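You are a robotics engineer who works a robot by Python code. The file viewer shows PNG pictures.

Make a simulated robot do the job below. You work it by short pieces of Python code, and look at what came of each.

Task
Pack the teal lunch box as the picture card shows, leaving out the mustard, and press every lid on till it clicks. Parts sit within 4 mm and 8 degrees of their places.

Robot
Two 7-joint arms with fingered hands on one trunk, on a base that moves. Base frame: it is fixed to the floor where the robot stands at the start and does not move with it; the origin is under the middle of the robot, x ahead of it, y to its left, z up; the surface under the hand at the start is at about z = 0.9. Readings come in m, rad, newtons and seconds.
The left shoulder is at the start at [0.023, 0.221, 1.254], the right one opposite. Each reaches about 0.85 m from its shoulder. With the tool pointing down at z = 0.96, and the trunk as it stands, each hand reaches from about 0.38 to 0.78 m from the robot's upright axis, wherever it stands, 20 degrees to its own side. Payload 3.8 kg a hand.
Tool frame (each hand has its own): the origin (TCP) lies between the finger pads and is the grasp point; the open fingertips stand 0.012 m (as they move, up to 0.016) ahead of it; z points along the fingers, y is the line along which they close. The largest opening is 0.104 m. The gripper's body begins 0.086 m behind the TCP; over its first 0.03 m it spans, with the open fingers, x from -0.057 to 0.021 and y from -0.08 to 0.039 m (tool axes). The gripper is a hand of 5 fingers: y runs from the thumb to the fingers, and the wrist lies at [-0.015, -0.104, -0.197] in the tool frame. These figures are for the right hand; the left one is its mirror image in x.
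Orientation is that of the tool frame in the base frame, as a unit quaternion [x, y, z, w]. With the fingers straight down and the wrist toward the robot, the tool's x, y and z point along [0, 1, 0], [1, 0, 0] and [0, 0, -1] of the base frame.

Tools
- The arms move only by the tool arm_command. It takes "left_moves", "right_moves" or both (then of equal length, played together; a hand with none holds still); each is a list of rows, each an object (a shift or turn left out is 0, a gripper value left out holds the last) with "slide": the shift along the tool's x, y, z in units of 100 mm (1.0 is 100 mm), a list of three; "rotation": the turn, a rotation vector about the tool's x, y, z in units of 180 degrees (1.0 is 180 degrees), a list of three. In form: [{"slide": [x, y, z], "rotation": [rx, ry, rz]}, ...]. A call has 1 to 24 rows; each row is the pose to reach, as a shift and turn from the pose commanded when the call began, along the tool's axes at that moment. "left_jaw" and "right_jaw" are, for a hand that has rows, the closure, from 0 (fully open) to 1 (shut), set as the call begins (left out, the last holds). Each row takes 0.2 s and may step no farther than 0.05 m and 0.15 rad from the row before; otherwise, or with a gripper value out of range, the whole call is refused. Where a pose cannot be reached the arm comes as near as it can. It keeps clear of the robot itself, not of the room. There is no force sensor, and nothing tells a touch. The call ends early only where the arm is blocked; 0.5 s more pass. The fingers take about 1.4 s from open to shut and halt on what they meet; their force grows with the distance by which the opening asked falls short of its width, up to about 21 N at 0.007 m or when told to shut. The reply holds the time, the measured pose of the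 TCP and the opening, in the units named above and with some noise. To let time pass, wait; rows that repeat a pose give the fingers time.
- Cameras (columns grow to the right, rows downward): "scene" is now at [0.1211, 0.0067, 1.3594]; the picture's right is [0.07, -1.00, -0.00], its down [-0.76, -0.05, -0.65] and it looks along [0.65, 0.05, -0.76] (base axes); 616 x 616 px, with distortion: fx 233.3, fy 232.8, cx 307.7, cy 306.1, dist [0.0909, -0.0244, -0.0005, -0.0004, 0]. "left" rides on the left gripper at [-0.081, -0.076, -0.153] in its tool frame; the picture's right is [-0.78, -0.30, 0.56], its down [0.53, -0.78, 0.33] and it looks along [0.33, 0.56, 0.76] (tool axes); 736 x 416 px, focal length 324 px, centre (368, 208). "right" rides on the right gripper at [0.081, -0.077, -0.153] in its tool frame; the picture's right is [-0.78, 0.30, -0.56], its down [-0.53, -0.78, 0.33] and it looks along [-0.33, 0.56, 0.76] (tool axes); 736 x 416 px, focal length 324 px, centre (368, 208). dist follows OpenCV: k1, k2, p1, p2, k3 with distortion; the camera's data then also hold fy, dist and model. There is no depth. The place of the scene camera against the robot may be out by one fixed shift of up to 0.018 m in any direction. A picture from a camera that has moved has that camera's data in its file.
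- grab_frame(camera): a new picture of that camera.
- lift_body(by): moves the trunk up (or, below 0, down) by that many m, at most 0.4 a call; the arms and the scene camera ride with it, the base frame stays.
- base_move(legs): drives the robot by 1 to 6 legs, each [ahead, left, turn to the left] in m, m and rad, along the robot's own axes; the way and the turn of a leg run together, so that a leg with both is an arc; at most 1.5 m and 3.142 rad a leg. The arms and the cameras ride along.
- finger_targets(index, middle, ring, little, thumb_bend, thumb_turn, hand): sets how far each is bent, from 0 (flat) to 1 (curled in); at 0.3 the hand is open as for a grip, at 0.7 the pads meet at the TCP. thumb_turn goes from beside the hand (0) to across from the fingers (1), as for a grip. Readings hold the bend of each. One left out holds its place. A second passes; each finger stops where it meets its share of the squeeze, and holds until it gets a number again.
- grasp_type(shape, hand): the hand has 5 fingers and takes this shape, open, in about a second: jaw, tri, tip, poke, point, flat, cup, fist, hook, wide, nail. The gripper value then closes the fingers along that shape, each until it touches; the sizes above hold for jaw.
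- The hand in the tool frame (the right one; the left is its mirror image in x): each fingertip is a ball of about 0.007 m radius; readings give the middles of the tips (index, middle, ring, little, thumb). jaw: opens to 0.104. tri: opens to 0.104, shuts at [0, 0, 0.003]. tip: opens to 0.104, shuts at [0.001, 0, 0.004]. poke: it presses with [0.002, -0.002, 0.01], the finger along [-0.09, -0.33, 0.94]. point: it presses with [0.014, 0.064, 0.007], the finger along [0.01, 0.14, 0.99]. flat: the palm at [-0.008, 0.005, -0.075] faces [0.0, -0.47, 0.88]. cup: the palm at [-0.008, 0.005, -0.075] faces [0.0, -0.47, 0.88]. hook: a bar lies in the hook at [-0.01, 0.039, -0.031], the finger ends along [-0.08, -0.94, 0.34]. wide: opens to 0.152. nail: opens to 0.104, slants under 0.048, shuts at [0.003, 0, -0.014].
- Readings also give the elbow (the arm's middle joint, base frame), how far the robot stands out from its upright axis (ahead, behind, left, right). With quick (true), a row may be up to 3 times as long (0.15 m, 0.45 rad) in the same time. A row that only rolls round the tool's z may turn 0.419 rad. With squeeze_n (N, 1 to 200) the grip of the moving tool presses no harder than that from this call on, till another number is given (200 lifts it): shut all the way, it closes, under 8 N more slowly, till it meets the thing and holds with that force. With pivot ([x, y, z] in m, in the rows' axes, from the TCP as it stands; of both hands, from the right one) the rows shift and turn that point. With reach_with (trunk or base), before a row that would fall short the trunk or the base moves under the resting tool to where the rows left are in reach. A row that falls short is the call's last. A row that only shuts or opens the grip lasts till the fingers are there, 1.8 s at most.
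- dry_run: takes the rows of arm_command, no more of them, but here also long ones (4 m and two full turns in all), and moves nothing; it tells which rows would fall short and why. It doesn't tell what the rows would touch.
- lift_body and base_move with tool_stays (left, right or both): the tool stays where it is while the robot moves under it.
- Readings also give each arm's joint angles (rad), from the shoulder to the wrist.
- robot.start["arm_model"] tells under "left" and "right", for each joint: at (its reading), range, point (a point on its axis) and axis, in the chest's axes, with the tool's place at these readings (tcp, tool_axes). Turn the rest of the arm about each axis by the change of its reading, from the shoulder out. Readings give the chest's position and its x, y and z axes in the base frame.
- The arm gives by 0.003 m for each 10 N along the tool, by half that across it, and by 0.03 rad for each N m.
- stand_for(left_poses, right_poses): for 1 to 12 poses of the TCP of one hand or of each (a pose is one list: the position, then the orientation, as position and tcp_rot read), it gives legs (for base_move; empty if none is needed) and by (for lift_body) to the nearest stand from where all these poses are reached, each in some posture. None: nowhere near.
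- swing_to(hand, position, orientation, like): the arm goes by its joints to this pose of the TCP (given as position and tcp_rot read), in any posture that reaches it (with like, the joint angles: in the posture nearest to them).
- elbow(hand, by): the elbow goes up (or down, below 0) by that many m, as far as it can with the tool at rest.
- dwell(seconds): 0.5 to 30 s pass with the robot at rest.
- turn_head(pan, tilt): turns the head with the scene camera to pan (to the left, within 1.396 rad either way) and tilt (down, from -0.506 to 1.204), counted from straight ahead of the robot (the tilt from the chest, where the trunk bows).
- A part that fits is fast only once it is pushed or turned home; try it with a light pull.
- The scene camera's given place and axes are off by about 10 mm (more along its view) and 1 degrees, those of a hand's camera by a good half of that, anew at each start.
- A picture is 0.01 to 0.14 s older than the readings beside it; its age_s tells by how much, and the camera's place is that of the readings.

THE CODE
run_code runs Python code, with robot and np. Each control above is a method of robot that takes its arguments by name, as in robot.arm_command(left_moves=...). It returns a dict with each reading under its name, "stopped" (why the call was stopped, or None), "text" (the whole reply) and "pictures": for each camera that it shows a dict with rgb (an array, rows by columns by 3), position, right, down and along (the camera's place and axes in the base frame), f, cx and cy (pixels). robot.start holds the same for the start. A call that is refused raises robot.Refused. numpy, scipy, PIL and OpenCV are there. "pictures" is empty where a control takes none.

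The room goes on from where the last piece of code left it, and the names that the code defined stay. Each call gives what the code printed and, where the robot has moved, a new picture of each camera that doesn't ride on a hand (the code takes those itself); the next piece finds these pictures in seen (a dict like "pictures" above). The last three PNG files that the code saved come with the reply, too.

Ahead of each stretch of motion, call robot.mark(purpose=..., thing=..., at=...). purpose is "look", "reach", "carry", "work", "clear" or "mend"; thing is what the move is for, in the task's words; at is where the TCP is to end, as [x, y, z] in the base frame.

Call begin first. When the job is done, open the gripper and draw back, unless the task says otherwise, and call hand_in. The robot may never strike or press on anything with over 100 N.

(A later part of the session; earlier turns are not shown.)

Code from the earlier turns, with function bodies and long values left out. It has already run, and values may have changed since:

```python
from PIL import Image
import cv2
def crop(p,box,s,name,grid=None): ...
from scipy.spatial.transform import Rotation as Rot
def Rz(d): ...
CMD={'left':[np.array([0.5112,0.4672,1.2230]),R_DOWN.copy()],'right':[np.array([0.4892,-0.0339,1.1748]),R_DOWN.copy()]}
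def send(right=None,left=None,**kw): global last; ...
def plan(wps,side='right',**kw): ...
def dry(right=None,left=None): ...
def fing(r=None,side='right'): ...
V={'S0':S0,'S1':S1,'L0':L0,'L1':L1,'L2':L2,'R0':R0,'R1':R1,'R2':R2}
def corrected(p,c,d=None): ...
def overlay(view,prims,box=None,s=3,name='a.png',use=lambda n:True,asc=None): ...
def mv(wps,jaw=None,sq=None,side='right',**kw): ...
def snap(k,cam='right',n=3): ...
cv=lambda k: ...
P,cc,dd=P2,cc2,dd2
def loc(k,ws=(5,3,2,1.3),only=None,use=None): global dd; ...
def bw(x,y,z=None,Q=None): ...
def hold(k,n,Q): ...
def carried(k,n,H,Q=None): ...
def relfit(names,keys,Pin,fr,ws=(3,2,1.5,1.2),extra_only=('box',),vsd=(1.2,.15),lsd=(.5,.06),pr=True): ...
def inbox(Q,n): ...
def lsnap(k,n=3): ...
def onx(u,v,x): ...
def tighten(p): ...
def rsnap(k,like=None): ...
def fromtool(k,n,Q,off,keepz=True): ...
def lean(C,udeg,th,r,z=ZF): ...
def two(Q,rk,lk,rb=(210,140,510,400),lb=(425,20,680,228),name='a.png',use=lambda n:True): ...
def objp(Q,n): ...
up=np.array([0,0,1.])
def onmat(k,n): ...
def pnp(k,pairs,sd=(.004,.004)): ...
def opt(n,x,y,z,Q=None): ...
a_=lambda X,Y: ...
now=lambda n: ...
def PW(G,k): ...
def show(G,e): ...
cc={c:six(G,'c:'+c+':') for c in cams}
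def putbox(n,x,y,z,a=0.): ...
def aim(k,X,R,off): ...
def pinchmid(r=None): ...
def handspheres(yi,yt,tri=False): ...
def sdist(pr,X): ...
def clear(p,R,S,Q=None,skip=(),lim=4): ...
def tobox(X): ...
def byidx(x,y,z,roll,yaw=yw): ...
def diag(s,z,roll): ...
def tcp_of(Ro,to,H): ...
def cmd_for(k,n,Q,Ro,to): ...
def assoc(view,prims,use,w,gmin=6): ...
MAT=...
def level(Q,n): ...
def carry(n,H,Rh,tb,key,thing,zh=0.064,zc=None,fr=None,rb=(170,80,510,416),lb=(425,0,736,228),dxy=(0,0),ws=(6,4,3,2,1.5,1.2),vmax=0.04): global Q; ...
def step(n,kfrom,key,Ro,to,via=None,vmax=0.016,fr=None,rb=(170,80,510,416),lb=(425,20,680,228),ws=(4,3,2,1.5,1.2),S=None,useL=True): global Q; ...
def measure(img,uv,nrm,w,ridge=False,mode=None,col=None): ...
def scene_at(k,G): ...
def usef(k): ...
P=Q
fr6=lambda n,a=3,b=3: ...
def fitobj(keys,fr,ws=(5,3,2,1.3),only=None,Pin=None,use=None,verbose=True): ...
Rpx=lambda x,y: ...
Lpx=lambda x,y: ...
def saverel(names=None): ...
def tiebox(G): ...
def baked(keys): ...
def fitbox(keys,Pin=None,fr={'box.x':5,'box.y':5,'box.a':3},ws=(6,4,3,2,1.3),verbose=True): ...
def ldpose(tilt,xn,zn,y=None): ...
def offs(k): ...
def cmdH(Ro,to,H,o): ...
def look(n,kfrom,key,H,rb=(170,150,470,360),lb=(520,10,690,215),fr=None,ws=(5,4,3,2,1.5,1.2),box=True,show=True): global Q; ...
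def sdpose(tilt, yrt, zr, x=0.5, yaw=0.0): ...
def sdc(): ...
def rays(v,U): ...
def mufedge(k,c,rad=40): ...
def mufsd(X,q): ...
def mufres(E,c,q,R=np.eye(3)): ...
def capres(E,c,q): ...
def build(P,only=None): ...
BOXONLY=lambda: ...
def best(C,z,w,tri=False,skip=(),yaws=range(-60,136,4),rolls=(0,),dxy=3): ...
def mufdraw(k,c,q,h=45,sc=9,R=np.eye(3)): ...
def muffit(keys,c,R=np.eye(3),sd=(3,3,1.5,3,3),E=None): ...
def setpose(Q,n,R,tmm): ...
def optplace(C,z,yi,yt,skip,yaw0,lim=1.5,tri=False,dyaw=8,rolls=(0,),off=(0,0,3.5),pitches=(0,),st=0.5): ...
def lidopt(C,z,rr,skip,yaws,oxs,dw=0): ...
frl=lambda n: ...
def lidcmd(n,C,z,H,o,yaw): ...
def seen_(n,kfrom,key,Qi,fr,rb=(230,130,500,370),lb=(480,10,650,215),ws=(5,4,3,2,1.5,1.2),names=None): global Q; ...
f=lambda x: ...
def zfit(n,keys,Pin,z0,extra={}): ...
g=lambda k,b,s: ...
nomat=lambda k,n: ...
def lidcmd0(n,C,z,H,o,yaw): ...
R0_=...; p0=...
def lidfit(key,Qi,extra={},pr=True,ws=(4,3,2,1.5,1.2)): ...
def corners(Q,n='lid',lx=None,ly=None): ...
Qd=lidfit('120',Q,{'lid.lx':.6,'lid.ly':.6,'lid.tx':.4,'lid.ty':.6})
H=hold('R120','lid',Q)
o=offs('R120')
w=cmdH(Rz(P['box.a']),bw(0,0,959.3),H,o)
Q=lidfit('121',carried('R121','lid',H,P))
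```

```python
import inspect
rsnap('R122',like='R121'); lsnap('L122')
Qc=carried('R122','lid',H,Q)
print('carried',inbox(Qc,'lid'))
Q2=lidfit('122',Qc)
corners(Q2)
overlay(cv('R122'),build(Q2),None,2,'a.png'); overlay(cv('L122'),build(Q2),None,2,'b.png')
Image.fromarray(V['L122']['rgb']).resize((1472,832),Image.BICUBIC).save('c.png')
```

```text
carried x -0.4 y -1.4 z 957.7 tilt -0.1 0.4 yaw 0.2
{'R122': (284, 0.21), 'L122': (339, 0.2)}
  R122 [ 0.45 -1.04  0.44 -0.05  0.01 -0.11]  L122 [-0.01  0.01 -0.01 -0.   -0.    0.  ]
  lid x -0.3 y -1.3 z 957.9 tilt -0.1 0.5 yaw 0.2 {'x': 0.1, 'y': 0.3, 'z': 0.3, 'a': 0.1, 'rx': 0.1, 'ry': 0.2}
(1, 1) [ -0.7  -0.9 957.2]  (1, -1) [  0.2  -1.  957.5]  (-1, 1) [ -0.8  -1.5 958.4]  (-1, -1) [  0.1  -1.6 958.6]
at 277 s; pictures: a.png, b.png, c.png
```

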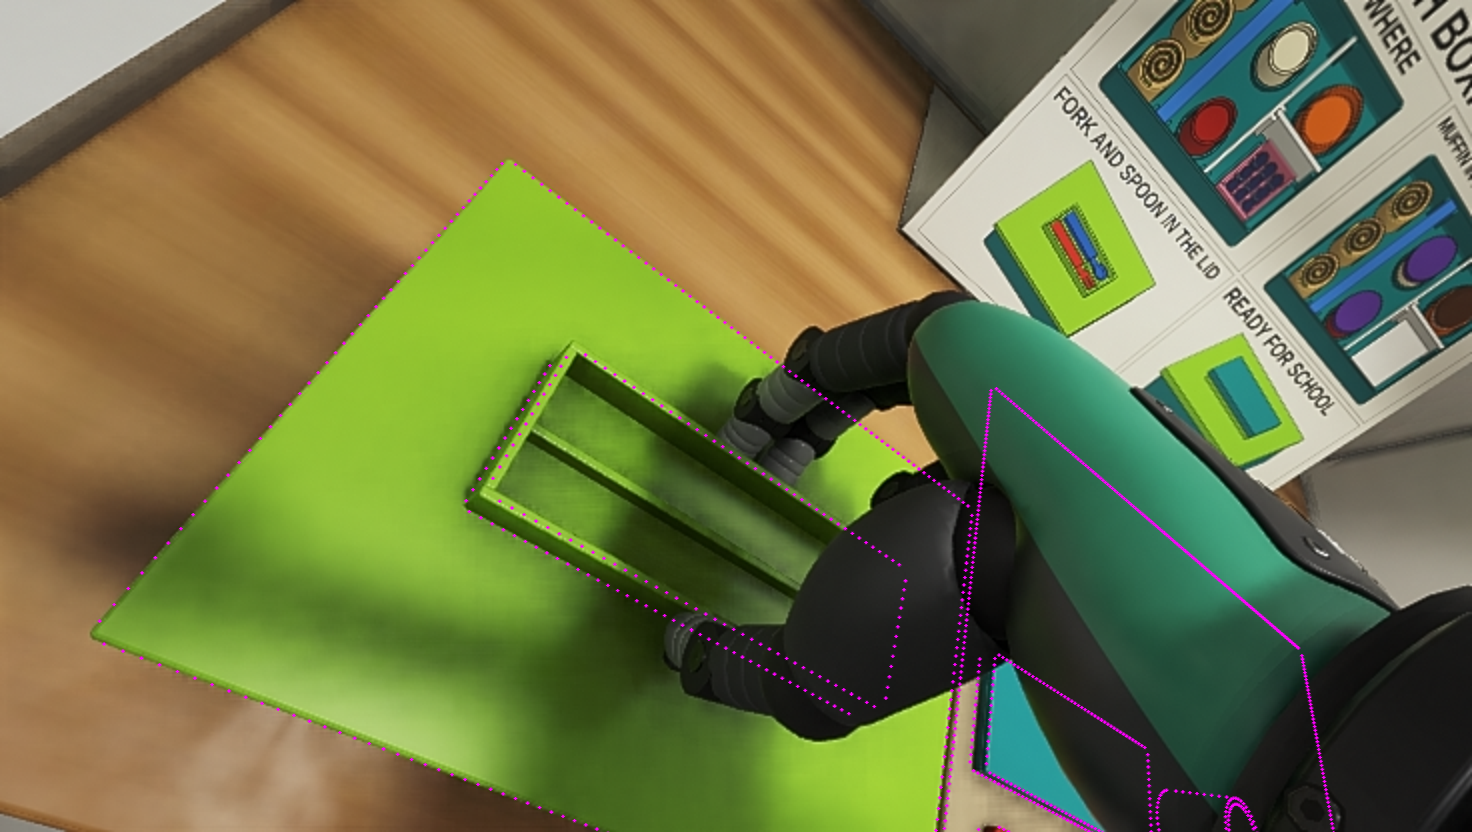

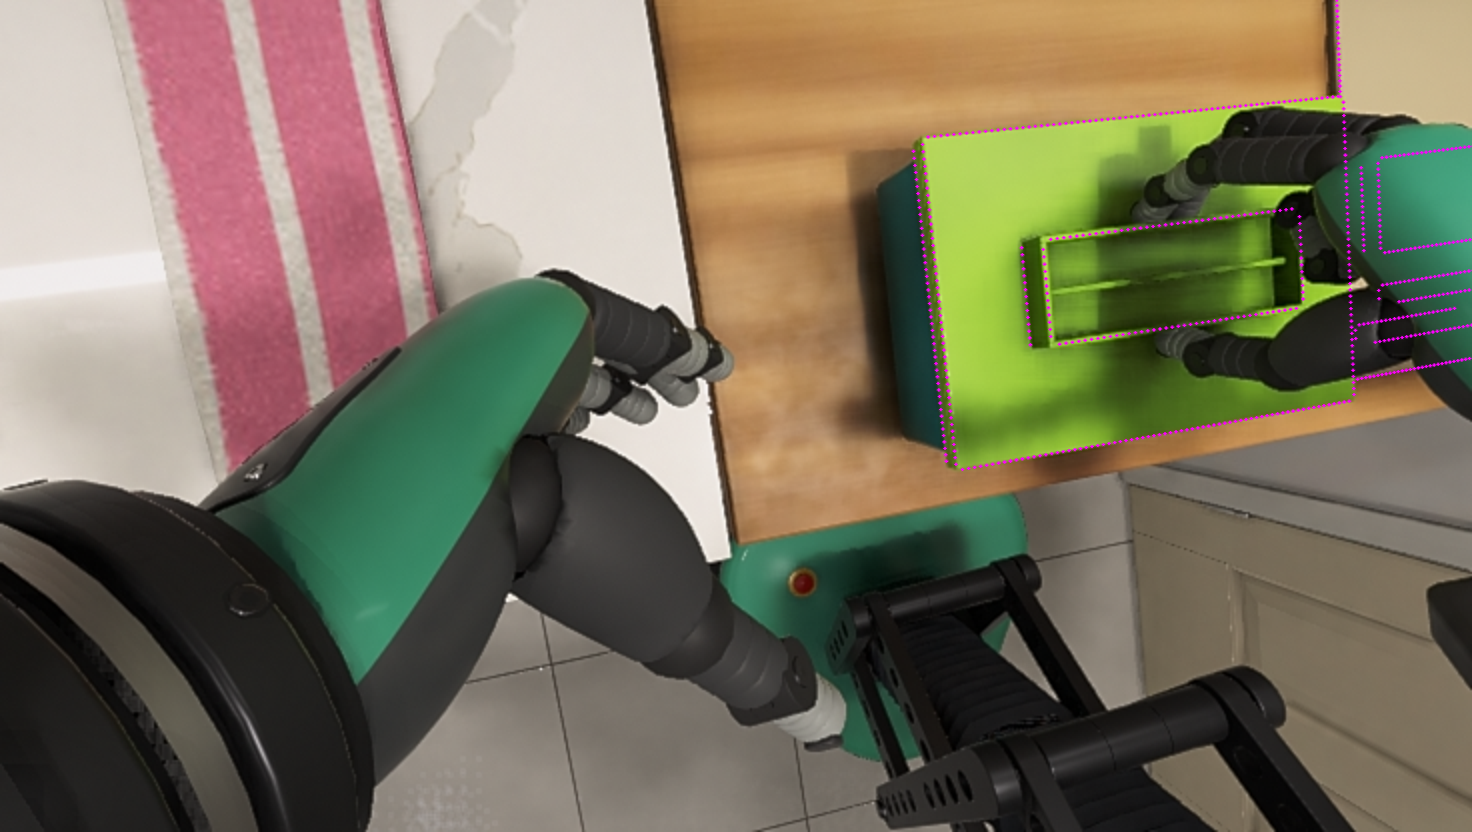

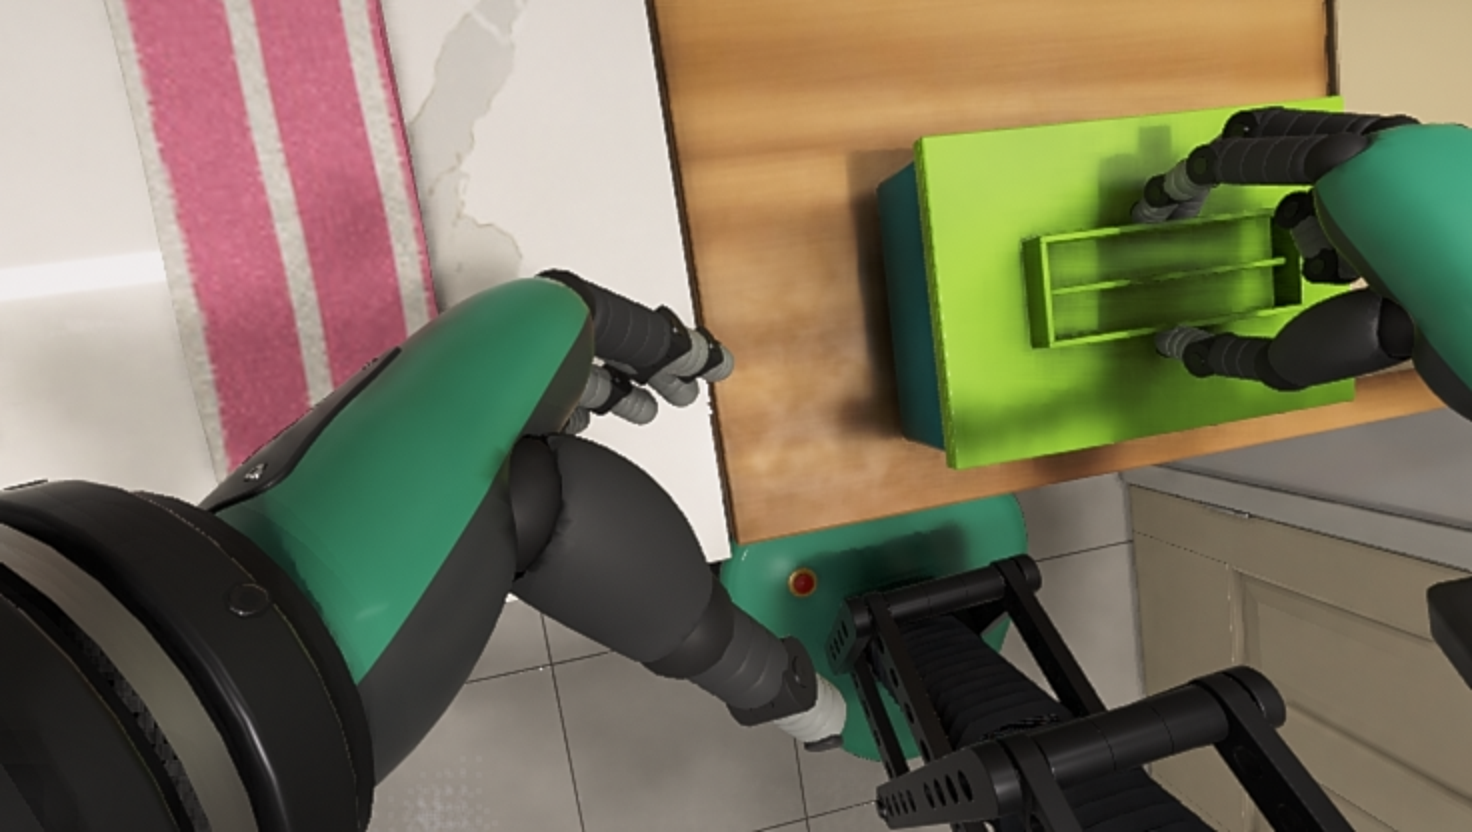

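```python
p0,R0=CMD['right']
Rn=Rz(-0.2)@R0
p1=p0+np.array([0.0004,0.0007,0]); p2=p1+np.array([0,0,-0.0052])
print(np.degrees(Rot.from_matrix(Rn@R0.T).as_rotvec()))
```

```text
[ 0.   0.  -0.2]
at 277 s; pictures: none, as the robot has not moved
```

```python
robot.mark(purpose='carry',thing='green lid of the lunch box',at=[float(v) for v in p2])
r=send(right=[(p1,Rn),(p1+[0,0,-0.002],Rn),(p1+[0,0,-0.004],Rn),(p2,Rn)])
rsnap('R123',like='R122'); lsnap('L123')
H=hold('R122','lid',Q2)
Qc=carried('R123','lid',H,Q2); print('carried',inbox(Qc,'lid'))
Q3=lidfit('123',Qc); corners(Q3)
print(offs('R122')[0]*1000,offs('R123')[0]*1000)
overlay(cv('L123'),build(Q3),(420,20,736,260),4,'b.png')
```

```text
right t 277.8 stopped None pos [0.4804 0.2833 0.9759] err mm [ 1.  -1.   0.3] deg [-0.15  0.11 -0.01] w 0.0429 q [1.665, 0.194, -1.82, 1.677, 0.937, -1.353, 1.696]
carried x 0.9 y 0.2 z 953.8 tilt 0.0 0.5 yaw -0.2
{'R123': (289, 0.23), 'L123': (336, 0.19)}
  R123 [ 0.45 -1.46 -0.1  -0.12  0.02 -0.03]  L123 [-0.02  0.01 -0.   -0.   -0.    0.  ]
  lid x 0.6 y -0.3 z 953.1 tilt 0.1 0.2 yaw -0.1 {'x': 0.1, 'y': 0.3, 'z': 0.4, 'a': 0.1, 'rx': 0.1, 'ry': 0.2}
(1, 1) [  0.7  -0.3 953.1]  (1, -1) [  0.5  -0.4 952.6]  (-1, 1) [  0.7  -0.2 953.6]  (-1, -1) [  0.4  -0.2 953.2]  
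[-0.8777 -0.2977 -0.615 ] [-0.2271 -0.1669 -0.1485]
at 278 s; pictures: scene, b.png
```

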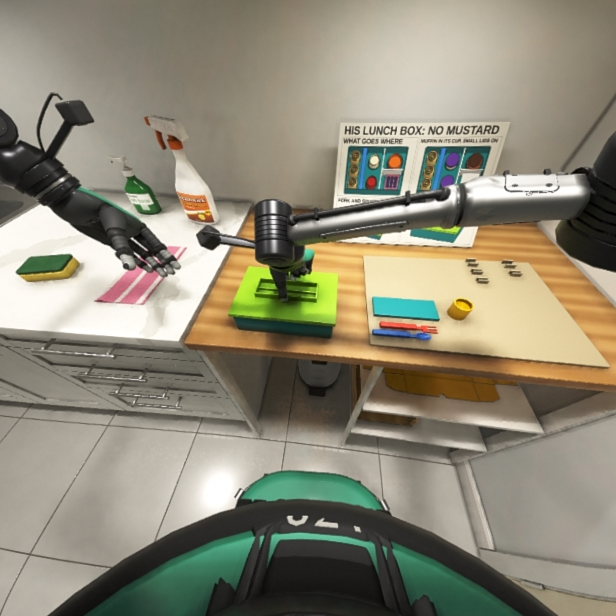

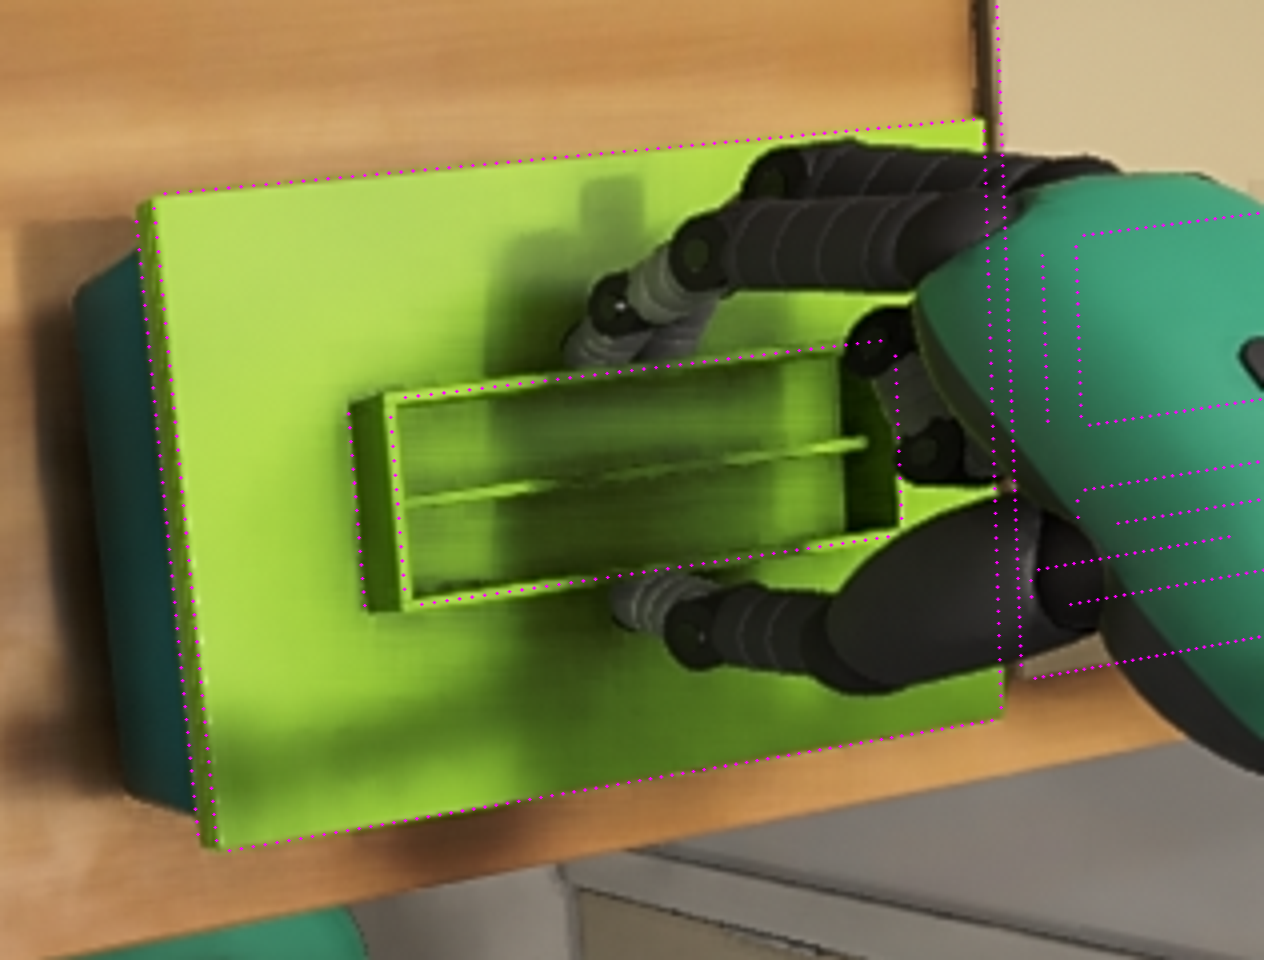

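```python
pr0,Rr=CMD['right'][0].copy(),CMD['right'][1].copy()
pp=pr0+[0,0,-0.012]
robot.mark(purpose='work',thing='green lid of the lunch box',at=[float(v) for v in pr0+[0,0,-0.002]])
r=send(right=[(pr0+[0,0,-d/1000],Rr) for d in (2,5,8,10.5,12)])
fing(r,'right')
rsnap('R124',like='R123'); lsnap('L124')
Q4=lidfit('124',Q3); corners(Q4)
print(offs('R124')[0]*1000)
crop(V['L124'],(420,20,736,260),4,'b.png')
Image.fromarray(V['R124']['rgb']).resize((1472,832),Image.BICUBIC).save('c.png')
```

```text
right t 279.0 stopped None pos [0.4799 0.2838 0.9747] err mm [ 0.5 -0.5 11.1] deg [ 0.4  -0.31 -0.18] w 0.0434 q [1.656, 0.192, -1.82, 1.672, 0.922, -1.347, 1.702]
tri [0.54, 0.54, 1.0, 1.0, 0.54, 1.0] [[7.8, 28.6, 3.9], [-9.0, 28.0, 2.9], [-23.8, -4.1, -64.8], [-37.0, -6.3, -69.3], [0.7, -30.9, 3.5]]
{'R124': (284, 0.33), 'L124': (338, 0.22)}
  R124 [ 2.49 -1.44 -0.96 -0.07  0.09 -0.02]  L124 [-0.05  0.    0.01 -0.    0.    0.  ]
  lid x 2.1 y 0.2 z 951.2 tilt -0.3 0.3 yaw -0.1 {'x': 0.1, 'y': 0.3, 'z': 0.4, 'a': 0.1, 'rx': 0.1, 'ry': 0.2}
(1, 1) [  2.3   0.1 950.3]  (1, -1) [  2.    0.1 951.4]  (-1, 1) [  2.2   0.3 951. ]  (-1, -1) [  1.9   0.3 952.1]  
[0.9892 0.4847 9.7441]
at 279 s; pictures: scene, b.png, c.png
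```

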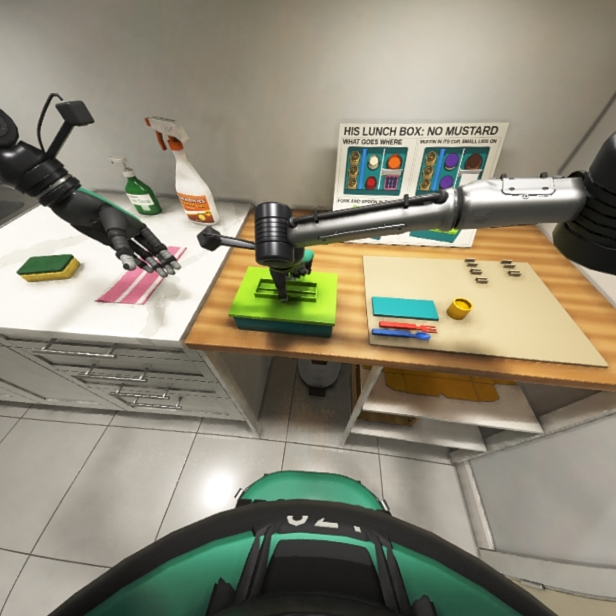

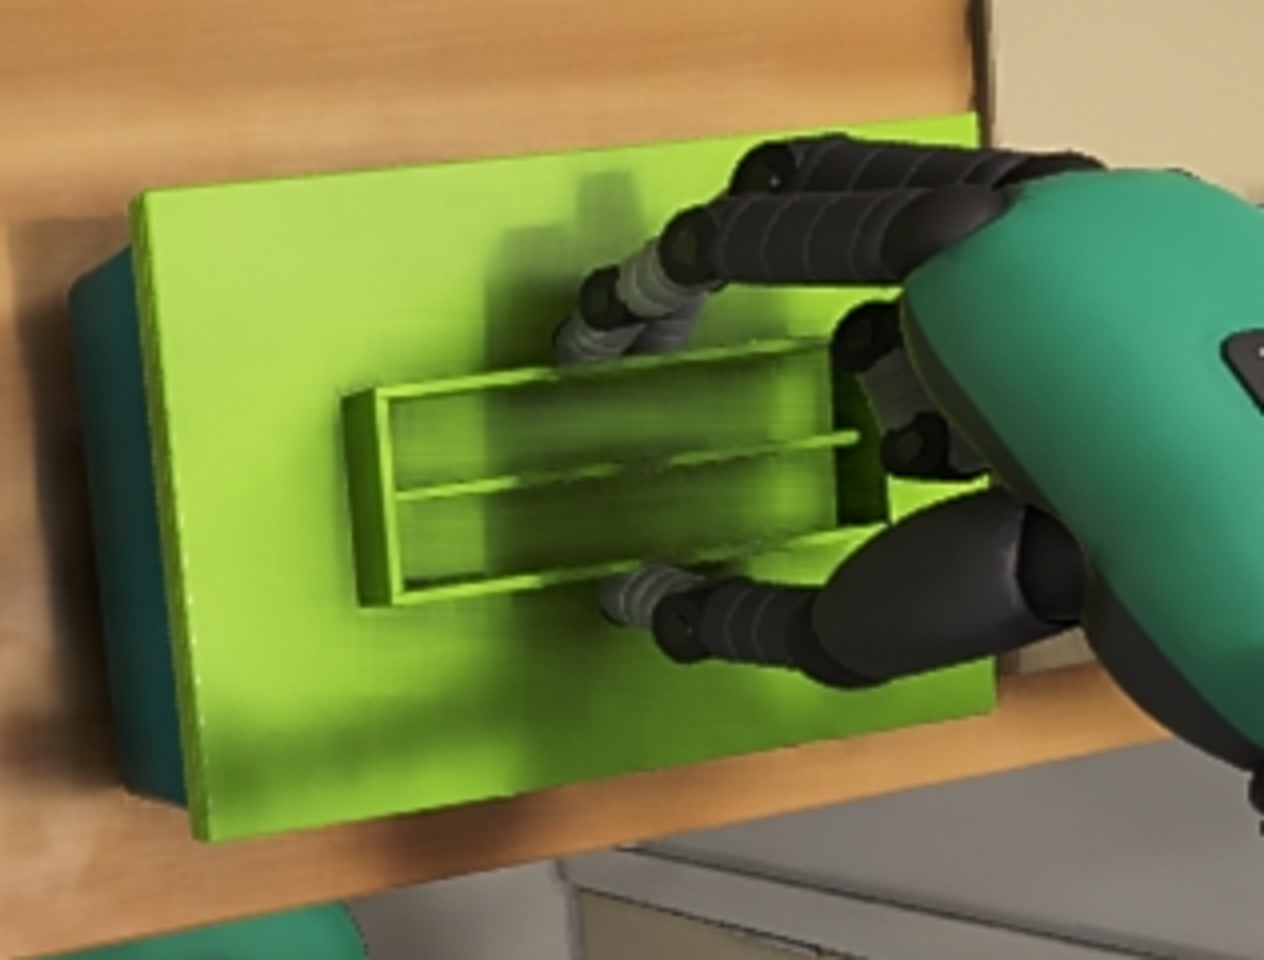

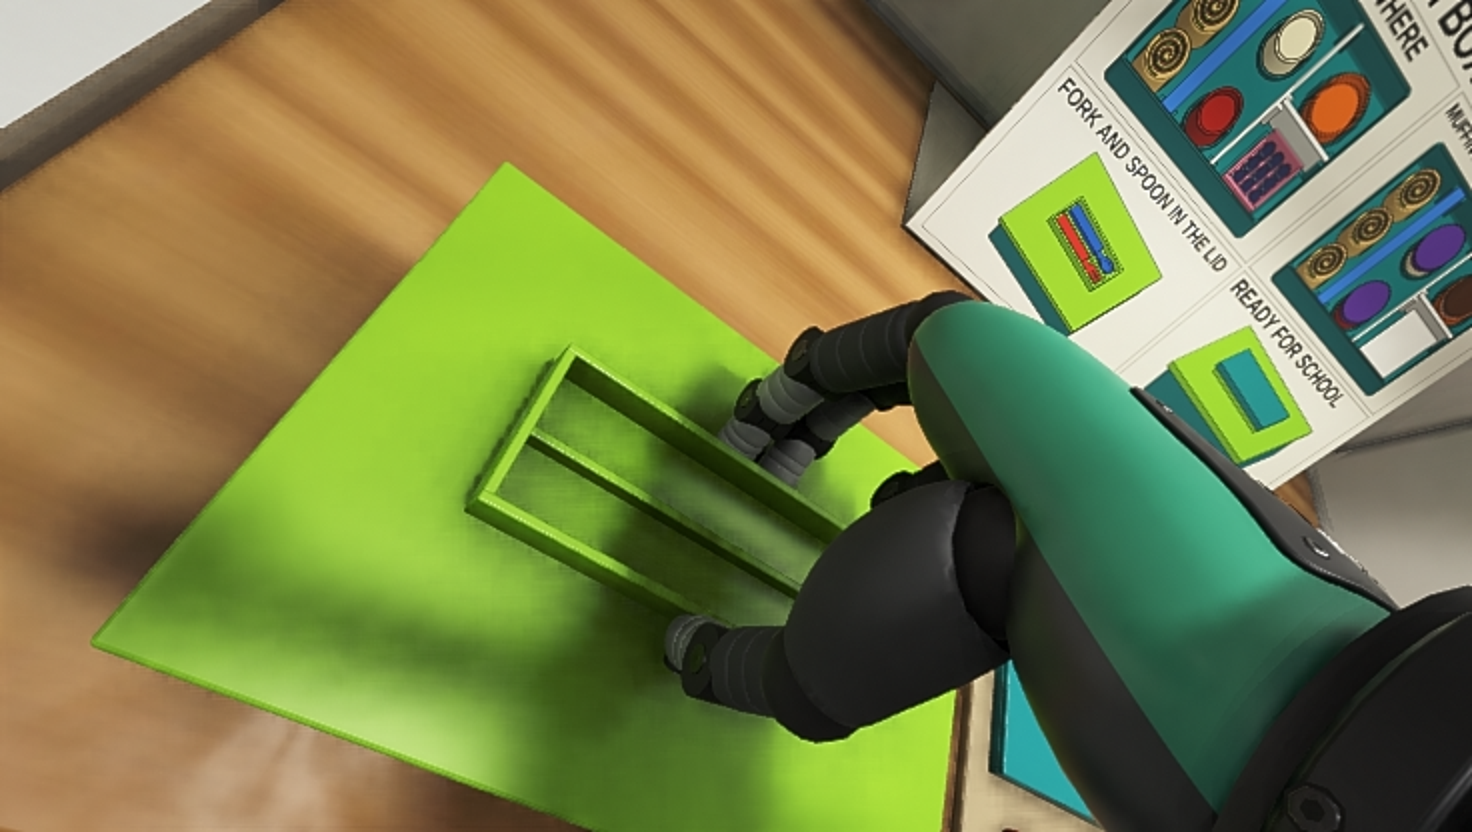

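```python
pu=pr0+[0,0,0.004]
robot.mark(purpose='work',thing='green lid of the lunch box (light pull)',at=[float(v) for v in pu])
r=send(right=[(pr0+[0,0,d/1000],Rr) for d in (-8,-3,1,3,4)])
fing(r,'right')
rsnap('R125',like='R123'); lsnap('L125')
Q5=lidfit('125',Q3); corners(Q5)
print(offs('R125')[0]*1000)
def strip(keys,box,s,name):
    ims=[np.array(Image.fromarray(V[k]['rgb']).crop(box).resize((int((box[2]-box[0])*s),int((box[3]-box[1])*s)),Image.BICUBIC)) for k in keys]
    Image.fromarray(np.concatenate(ims,1)).save(name)
strip(['L122','L123','L124','L125'],(420,60,490,245),5.5,'b.png')
```

```text
right t 280.3 stopped None pos [0.4808 0.2837 0.9808] err mm [ 1.4 -0.6  1.2] deg [ 0.02  0.27 -0.1 ] w 0.043 q [1.663, 0.195, -1.806, 1.679, 0.937, -1.363, 1.688]
tri [0.53, 0.54, 1.0, 1.0, 0.54, 1.0] [[7.8, 28.6, 3.9], [-8.3, 29.1, 3.6], [-23.8, -4.1, -64.8], [-37.0, -6.3, -69.3], [0.7, -30.9, 3.5]]
{'R125': (294, 0.23), 'L125': (334, 0.21)}
  R125 [ 0.02 -1.27 -0.54 -0.03 -0.02 -0.19]  L125 [ 0.01  0.01 -0.    0.   -0.    0.  ]
  lid x 0.8 y -0.5 z 956.4 tilt -0.2 0.3 yaw -0.1 {'x': 0.1, 'y': 0.3, 'z': 0.4, 'a': 0.1, 'rx': 0.1, 'ry': 0.2}
(1, 1) [  1.   -0.6 955.6]  (1, -1) [  0.6  -0.7 956.2]  (-1, 1) [  0.9  -0.4 956.5]  (-1, -1) [  0.5  -0.4 957.1]  
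[ 0.0837 -0.2855 -0.9174]
at 280 s; pictures: scene, b.png
```

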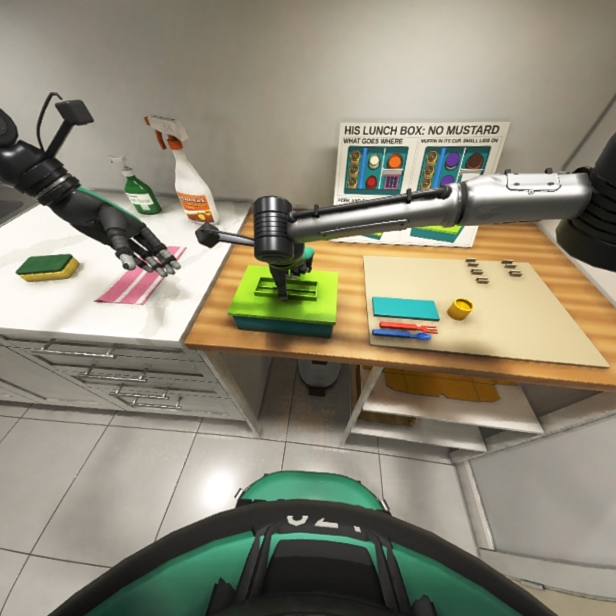

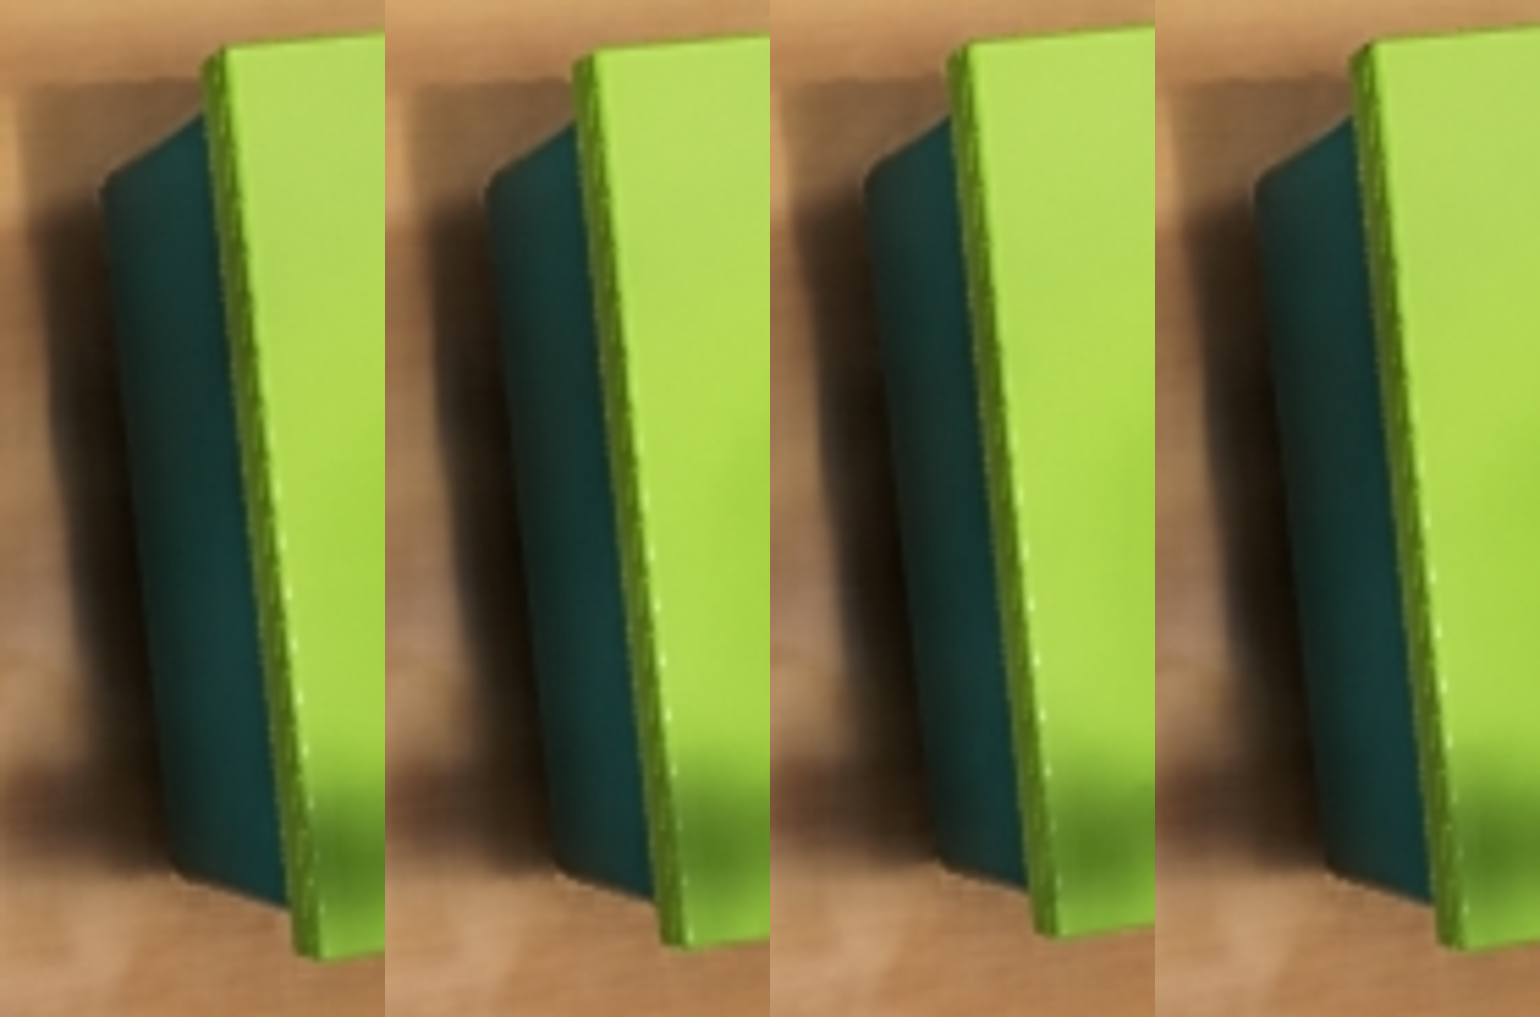

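```python
from scipy.optimize import least_squares
from scipy.ndimage import map_coordinates, gaussian_filter
def polymask(shape,polys):
    m=np.zeros(shape,np.uint8)
    for p in polys: cv2.fillPoly(m,[np.array(p,np.int32)],1)
    return m>0
def gray(k): return gaussian_filter(np.log(V[k]['rgb'].astype(float).mean(2)+8),1.0)
def hp(k): g_=gray(k); return g_-gaussian_filter(g_,6)
def planepts(k,polys,n,d0,top=0.35):
    v=cv(k); G=hp(k); m=polymask(G.shape,polys); gy,gx=np.gradient(G); mag=np.hypot(gx,gy)
    thr=np.quantile(mag[m],1-top); yy,xx=np.nonzero(m&(mag>thr)); D=rays(v,np.c_[xx,yy]); t=(d0-v['position']@n)/(D@n)
    return v['position']+D*t[:,None],G[yy,xx]
def prj(v,X):
    d=X-v['position']; z=d@v['along']; return np.c_[v['cx']+v['f']*(d@v['right'])/z,v['cy']+v['f']*(d@v['down'])/z]
def register(k,X,I,d0=None):
    G=hp(k); base=corrected(V[k],cc[V[k]['cam']],np.zeros(6)); x0=np.array(dd[k] if d0 is None else d0,float)
    sc=np.r_[[1e-3]*3,[2e-3]*3]
    def res(x):
        U=prj(corrected(base,np.zeros(6),x0+x[:6]*sc),X); return map_coordinates(G,[U[:,1],U[:,0]],order=1,mode='nearest')*(1+x[6]*.1)-I
    s=least_squares(res,np.zeros(7),loss='soft_l1',f_scale=0.02,diff_step=None,x_scale=1.0,jac='3-point')
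    return x0+s.x[:6]*sc,np.std(s.fun),np.std(I)
ez=np.array([0,0,1.])
# left camera: table, counter, floor
XL=[];IL=[]
for polys,n,d0 in (([[(340,5),(650,5),(650,35),(430,55),(410,80),(410,250),(375,255)]],ez,0.902),([[(60,5),(335,5),(360,270),(352,270),(372,170),(280,125),(200,170),(105,190)]],ez,0.9),([[(275,335),(300,365),(450,400),(300,410),(270,410)],[(570,240),(730,230),(705,290),(705,400),(690,400),(650,330),(600,330)]],ez,0.2)):
    a,b=planepts('L123',polys,n,d0); XL.append(a); IL.append(b)
XL=np.concatenate(XL); IL=np.concatenate(IL)
nc=np.array([np.cos(np.radians(15)),0,-np.sin(np.radians(15))])
XR=[];IR=[]
for polys,n,d0 in (([[(5,5),(420,5),(440,100),(400,145),(260,65),(240,70),(100,230),(5,230)],[(5,340),(200,410),(5,410)]],ez,0.902),([[(575,5),(730,5),(730,190),(645,235),(600,190),(510,140),(465,112)]],nc,nc@np.array([.75,0,.902]))):
    a,b=planepts('R123',polys,n,d0); XR.append(a); IR.append(b)
XR=np.concatenate(XR); IR=np.concatenate(IR)
ddsave={k:dd[k].copy() for k in ['R122','R123','R124','R125','L122','L123','L124','L125']}
for key in ('122','124','125'):
    for c,X,I in (('L',XL,IL),('R',XR,IR)):
        d,e1,e2=register(c+key,X,I,dd[c+'123']); print(c+key,((d-dd[c+'123'])*np.r_[[1000]*3,[57.3]*3]).round(2),round(e1,4),round(e2,4)); dd[c+key]=d
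for key in ('122','123','124','125'):
    G=fitobj(['R'+key,'L'+key],fr6('lid',3,2),ws=(4,3,2,1.5,1.2),Pin=Q3 if key in('123','124') else Q5,verbose=False); print(key,inbox(G,'lid'), round(G['lid.z'],2)); corners(G)
```

```text
L122 [ 0.03  0.03 -0.07 -0.    0.01  0.  ] 0.039 0.1493
R122 [ 1.56  0.92  1.77 -0.12 -0.1  -0.01] 0.0202 0.1537
L124 [-1.33 -0.05  1.09  0.05  0.06  0.05] 0.0569 0.1493
R124 [ 0.61 -0.34 -0.16  0.21  0.03 -0.06] 0.0177 0.1537
L125 [-0.08  0.13  0.21  0.02  0.01  0.01] 0.048 0.1493
R125 [ 0.6   0.5   0.73 -0.04 -0.11 -0.06] 0.0197 0.1537
122 x 0.2 y -0.7 z 958.9 tilt -0.0 0.4 yaw -0.0 958.92
(1, 1) [  0.3  -0.7 958.3]  (1, -1) [  0.2  -0.7 958.5]  (-1, 1) [  0.2  -0.6 959.4]  (-1, -1) [  0.1  -0.7 959.5]  
123 x 0.6 y -0.3 z 953.1 tilt 0.1 0.2 yaw -0.1 953.11
(1, 1) [  0.7  -0.3 953.1]  (1, -1) [  0.5  -0.4 952.6]  (-1, 1) [  0.7  -0.2 953.6]  (-1, -1) [  0.4  -0.2 953.2]  
124 x 0.8 y -0.0 z 952.3 tilt -0.0 0.0 yaw 0.0 952.31
(1, 1) [  0.8  -0.  952.2]  (1, -1) [  0.8   0.  952.4]  (-1, 1) [  0.7  -0.  952.3]  (-1, -1) [  0.8  -0.1 952.4]  
125 x 1.1 y -0.1 z 957.4 tilt -0.1 0.3 yaw -0.3 957.38
(1, 1) [  1.7  -0.4 956.8]  (1, -1) [  0.5  -0.5 957.1]  (-1, 1) [  1.6   0.3 957.6]  (-1, -1) [  0.5   0.3 958. ]
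at 280 s; pictures: none, as the robot has not moved
```

```python
pr1=pr0+[-0.0006,0.0001,-0.0006]; Rr1=Rz(0.12)@Rr
robot.mark(purpose='mend',thing='green lid of the lunch box',at=[float(v) for v in pr1])
r=send(right=[(pr0+[-0.0002,0,0.008],Rr1),(pr1+[0,0,0.0105],Rr1),(pr1+[0,0,0.0085],Rr1),(pr1+[0,0,0.0055],Rr1),(pr1+[0,0,0.003],Rr1),(pr1+[0,0,0.001],Rr1),(pr1,Rr1)])
def lidnow(key,Pin,names='lid',fr=None):
    rsnap('R'+key,like='R123'); lsnap('L'+key); dd['L'+key]=dd['L123'].copy()
    for c,X,I in (('L',XL,IL),('R',XR,IR)):
        d,e1,e2=register(c+key,X,I,dd[c+'123']); print(c+key,((d-dd[c+'123'])*np.r_[[1000]*3,[57.3]*3]).round(2),round(e1,4),end='; '); dd[c+key]=d
    G=fitobj(['R'+key,'L'+key],fr6('lid',3,2),ws=(4,3,2,1.5,1.2),Pin=Pin,verbose=False); print('\n',key,inbox(G,'lid'), round(G['lid.z'],2)); corners(G); return G
Q6=lidnow('126',Q3)
strip(['L123','L124','L126'],(420,60,490,245),5.5,'b.png')
```

```text
right t 282.0 stopped None pos [0.4797 0.284  0.9756] err mm [ 0.9 -0.4  0.6] deg [ 0.01  0.27 -0.22] w 0.043 q [1.667, 0.192, -1.822, 1.679, 0.935, -1.353, 1.702]
L126 [ 0.09  0.23 -0.05  0.    0.04  0.01] 0.0251; R126 [-0.36  0.85 -0.53  0.11  0.    0.06] 0.0173; 
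 126 x -0.1 y -0.3 z 953.1 tilt -0.1 0.1 yaw -0.1 953.08
(1, 1) [  0.2  -0.5 952.7]  (1, -1) [ -0.3  -0.5 953.1]  (-1, 1) [  0.1  -0.1 953. ]  (-1, -1) [ -0.4  -0.2 953.5]
at 282 s; pictures: scene, b.png
```

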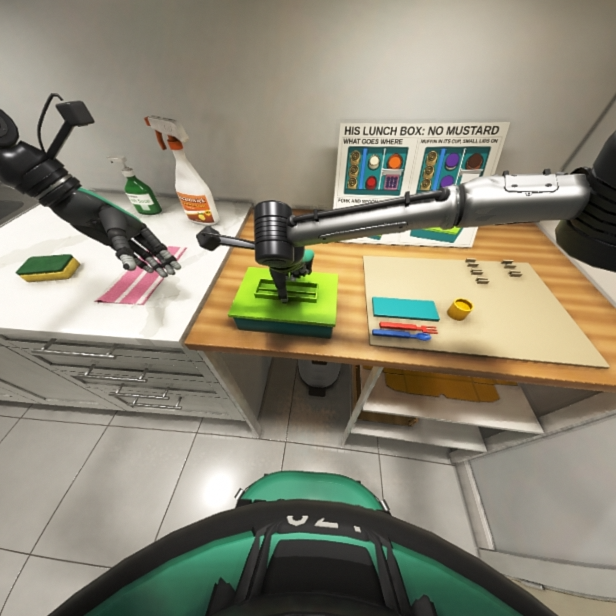

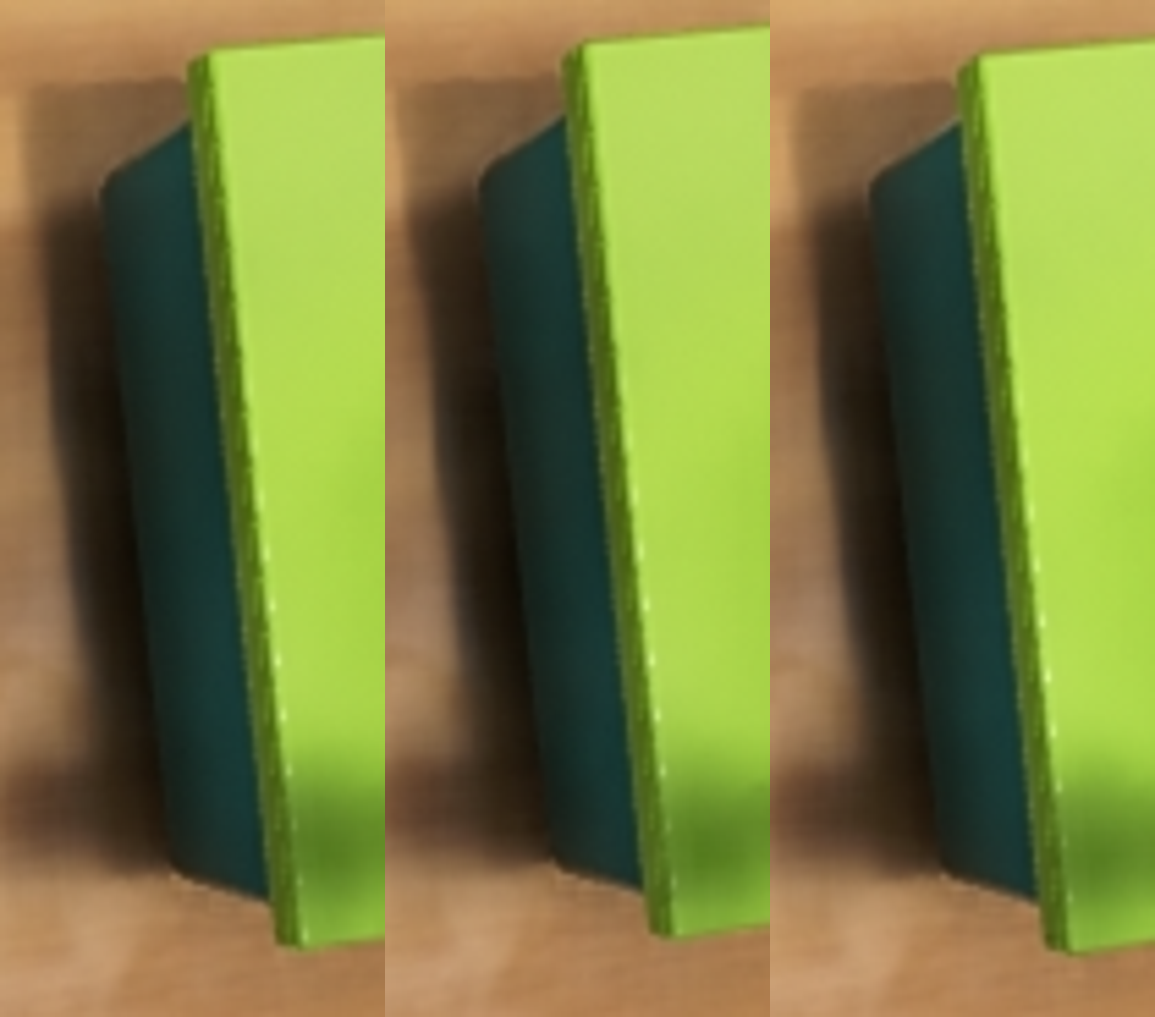

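```python
robot.mark(purpose='work',thing='green lid of the lunch box',at=[float(v) for v in pr1+[0,0,-0.0015]])
r=send(right=[(pr1+[0,0,-d/1000],Rr1) for d in (3,7,11,14,16.5,18)])
fing(r,'right')
Q7=lidnow('127',Q6)
print(offs('R127')[0]*1000)
strip(['L126','L124','L127'],(420,60,490,245),5.5,'b.png')
```

```text
right t 283.5 stopped None pos [0.4793 0.2857 0.9734] err mm [ 0.5  1.3 16.4] deg [ 0.49 -0.24 -0.3 ] w 0.0439 q [1.651, 0.192, -1.82, 1.669, 0.918, -1.342, 1.703]
tri [0.54, 0.54, 1.0, 1.0, 0.55, 1.0] [[7.9, 28.1, 4.9], [-8.9, 28.2, 2.9], [-23.8, -4.1, -64.8], [-37.0, -6.3, -69.3], [0.7, -30.9, 3.5]]
L127 [-2.09 -0.64  1.37  0.08  0.01  0.05] 0.0668; R127 [ 0.46  1.61 -0.94  0.24 -0.06  0.02] 0.0175; 
 127 x 0.4 y -0.2 z 951.2 tilt 0.0 -0.0 yaw -0.0 951.2
(1, 1) [  0.5  -0.2 951.3]  (1, -1) [  0.4  -0.3 951.2]  (-1, 1) [  0.4  -0.1 951.2]  (-1, -1) [  0.3  -0.2 951.1]  
[ 0.3886  0.3565 15.855 ]
at 284 s; pictures: scene, b.png
```

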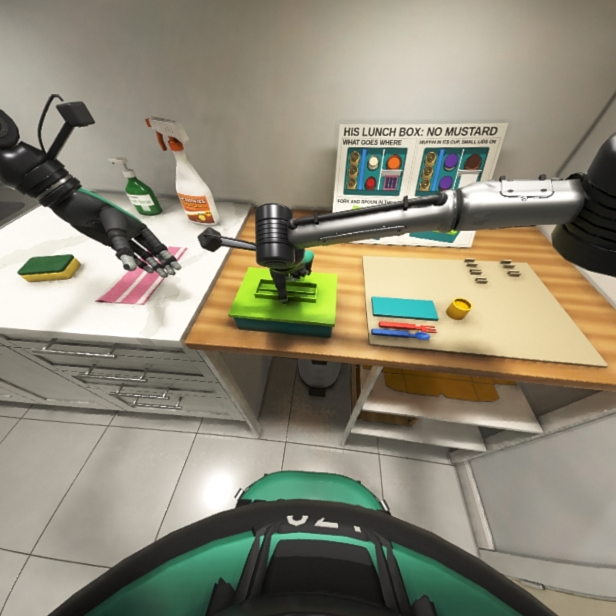

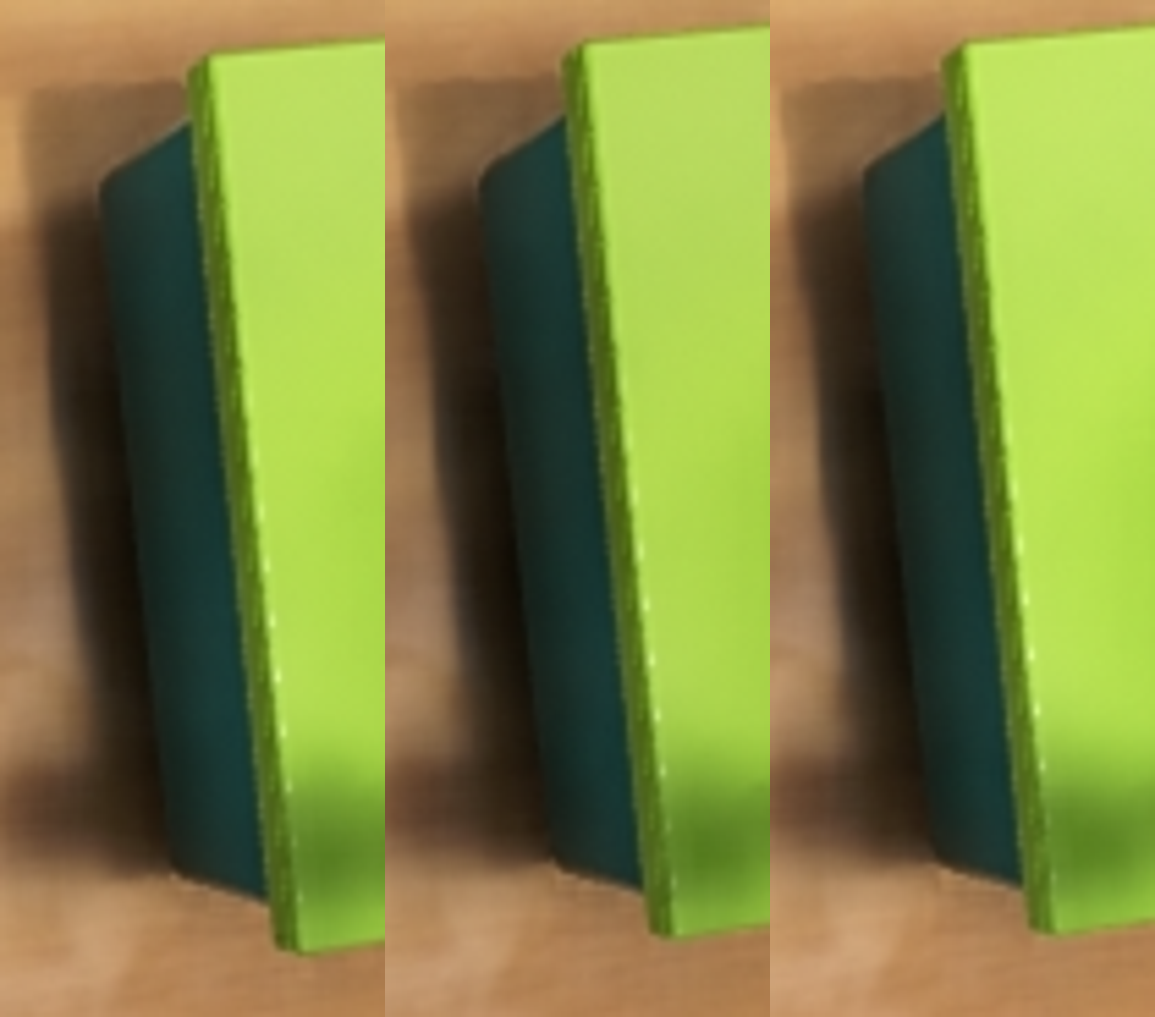

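```python
pu=pr1+[0,0,0.003]
robot.mark(purpose='work',thing='green lid of the lunch box (light pull)',at=[float(v) for v in pu])
r=send(right=[(pr1+[0,0,d/1000],Rr1) for d in (-13,-7,-2,1,2.5,3)])
fing(r,'right')
Q8=lidnow('128',Q6)
print(offs('R128')[0]*1000)
strip(['L126','L125','L127','L128'],(420,60,490,245),5.5,'b.png')
```

```text
right t 285.1 stopped None pos [0.4777 0.2848 0.9754] err mm [-1.1  0.4 -2.6] deg [-0.07  0.19 -0.13] w 0.0428 q [1.656, 0.195, -1.813, 1.682, 0.927, -1.361, 1.696]
tri [0.53, 0.53, 1.0, 1.0, 0.54, 1.0] [[7.6, 29.8, 3.9], [-9.6, 28.4, 3.3], [-23.8, -4.1, -64.8], [-37.0, -6.3, -69.3], [1.2, -30.7, 3.2]]
L128 [0.22 0.57 0.12 0.02 0.06 0.01] 0.0412; R128 [-1.4   1.14 -0.19  0.16 -0.04  0.01] 0.0171; 
 128 x -0.7 y -0.2 z 951.9 tilt -0.1 0.0 yaw -0.5 951.89
(1, 1) [  0.2  -0.8 951.6]  (1, -1) [ -1.6  -0.8 952.1]  (-1, 1) [  0.1   0.4 951.7]  (-1, -1) [ -1.6   0.4 952.1]  
[-0.6581  0.0159 -3.3729]
at 285 s; pictures: scene, b.png
```

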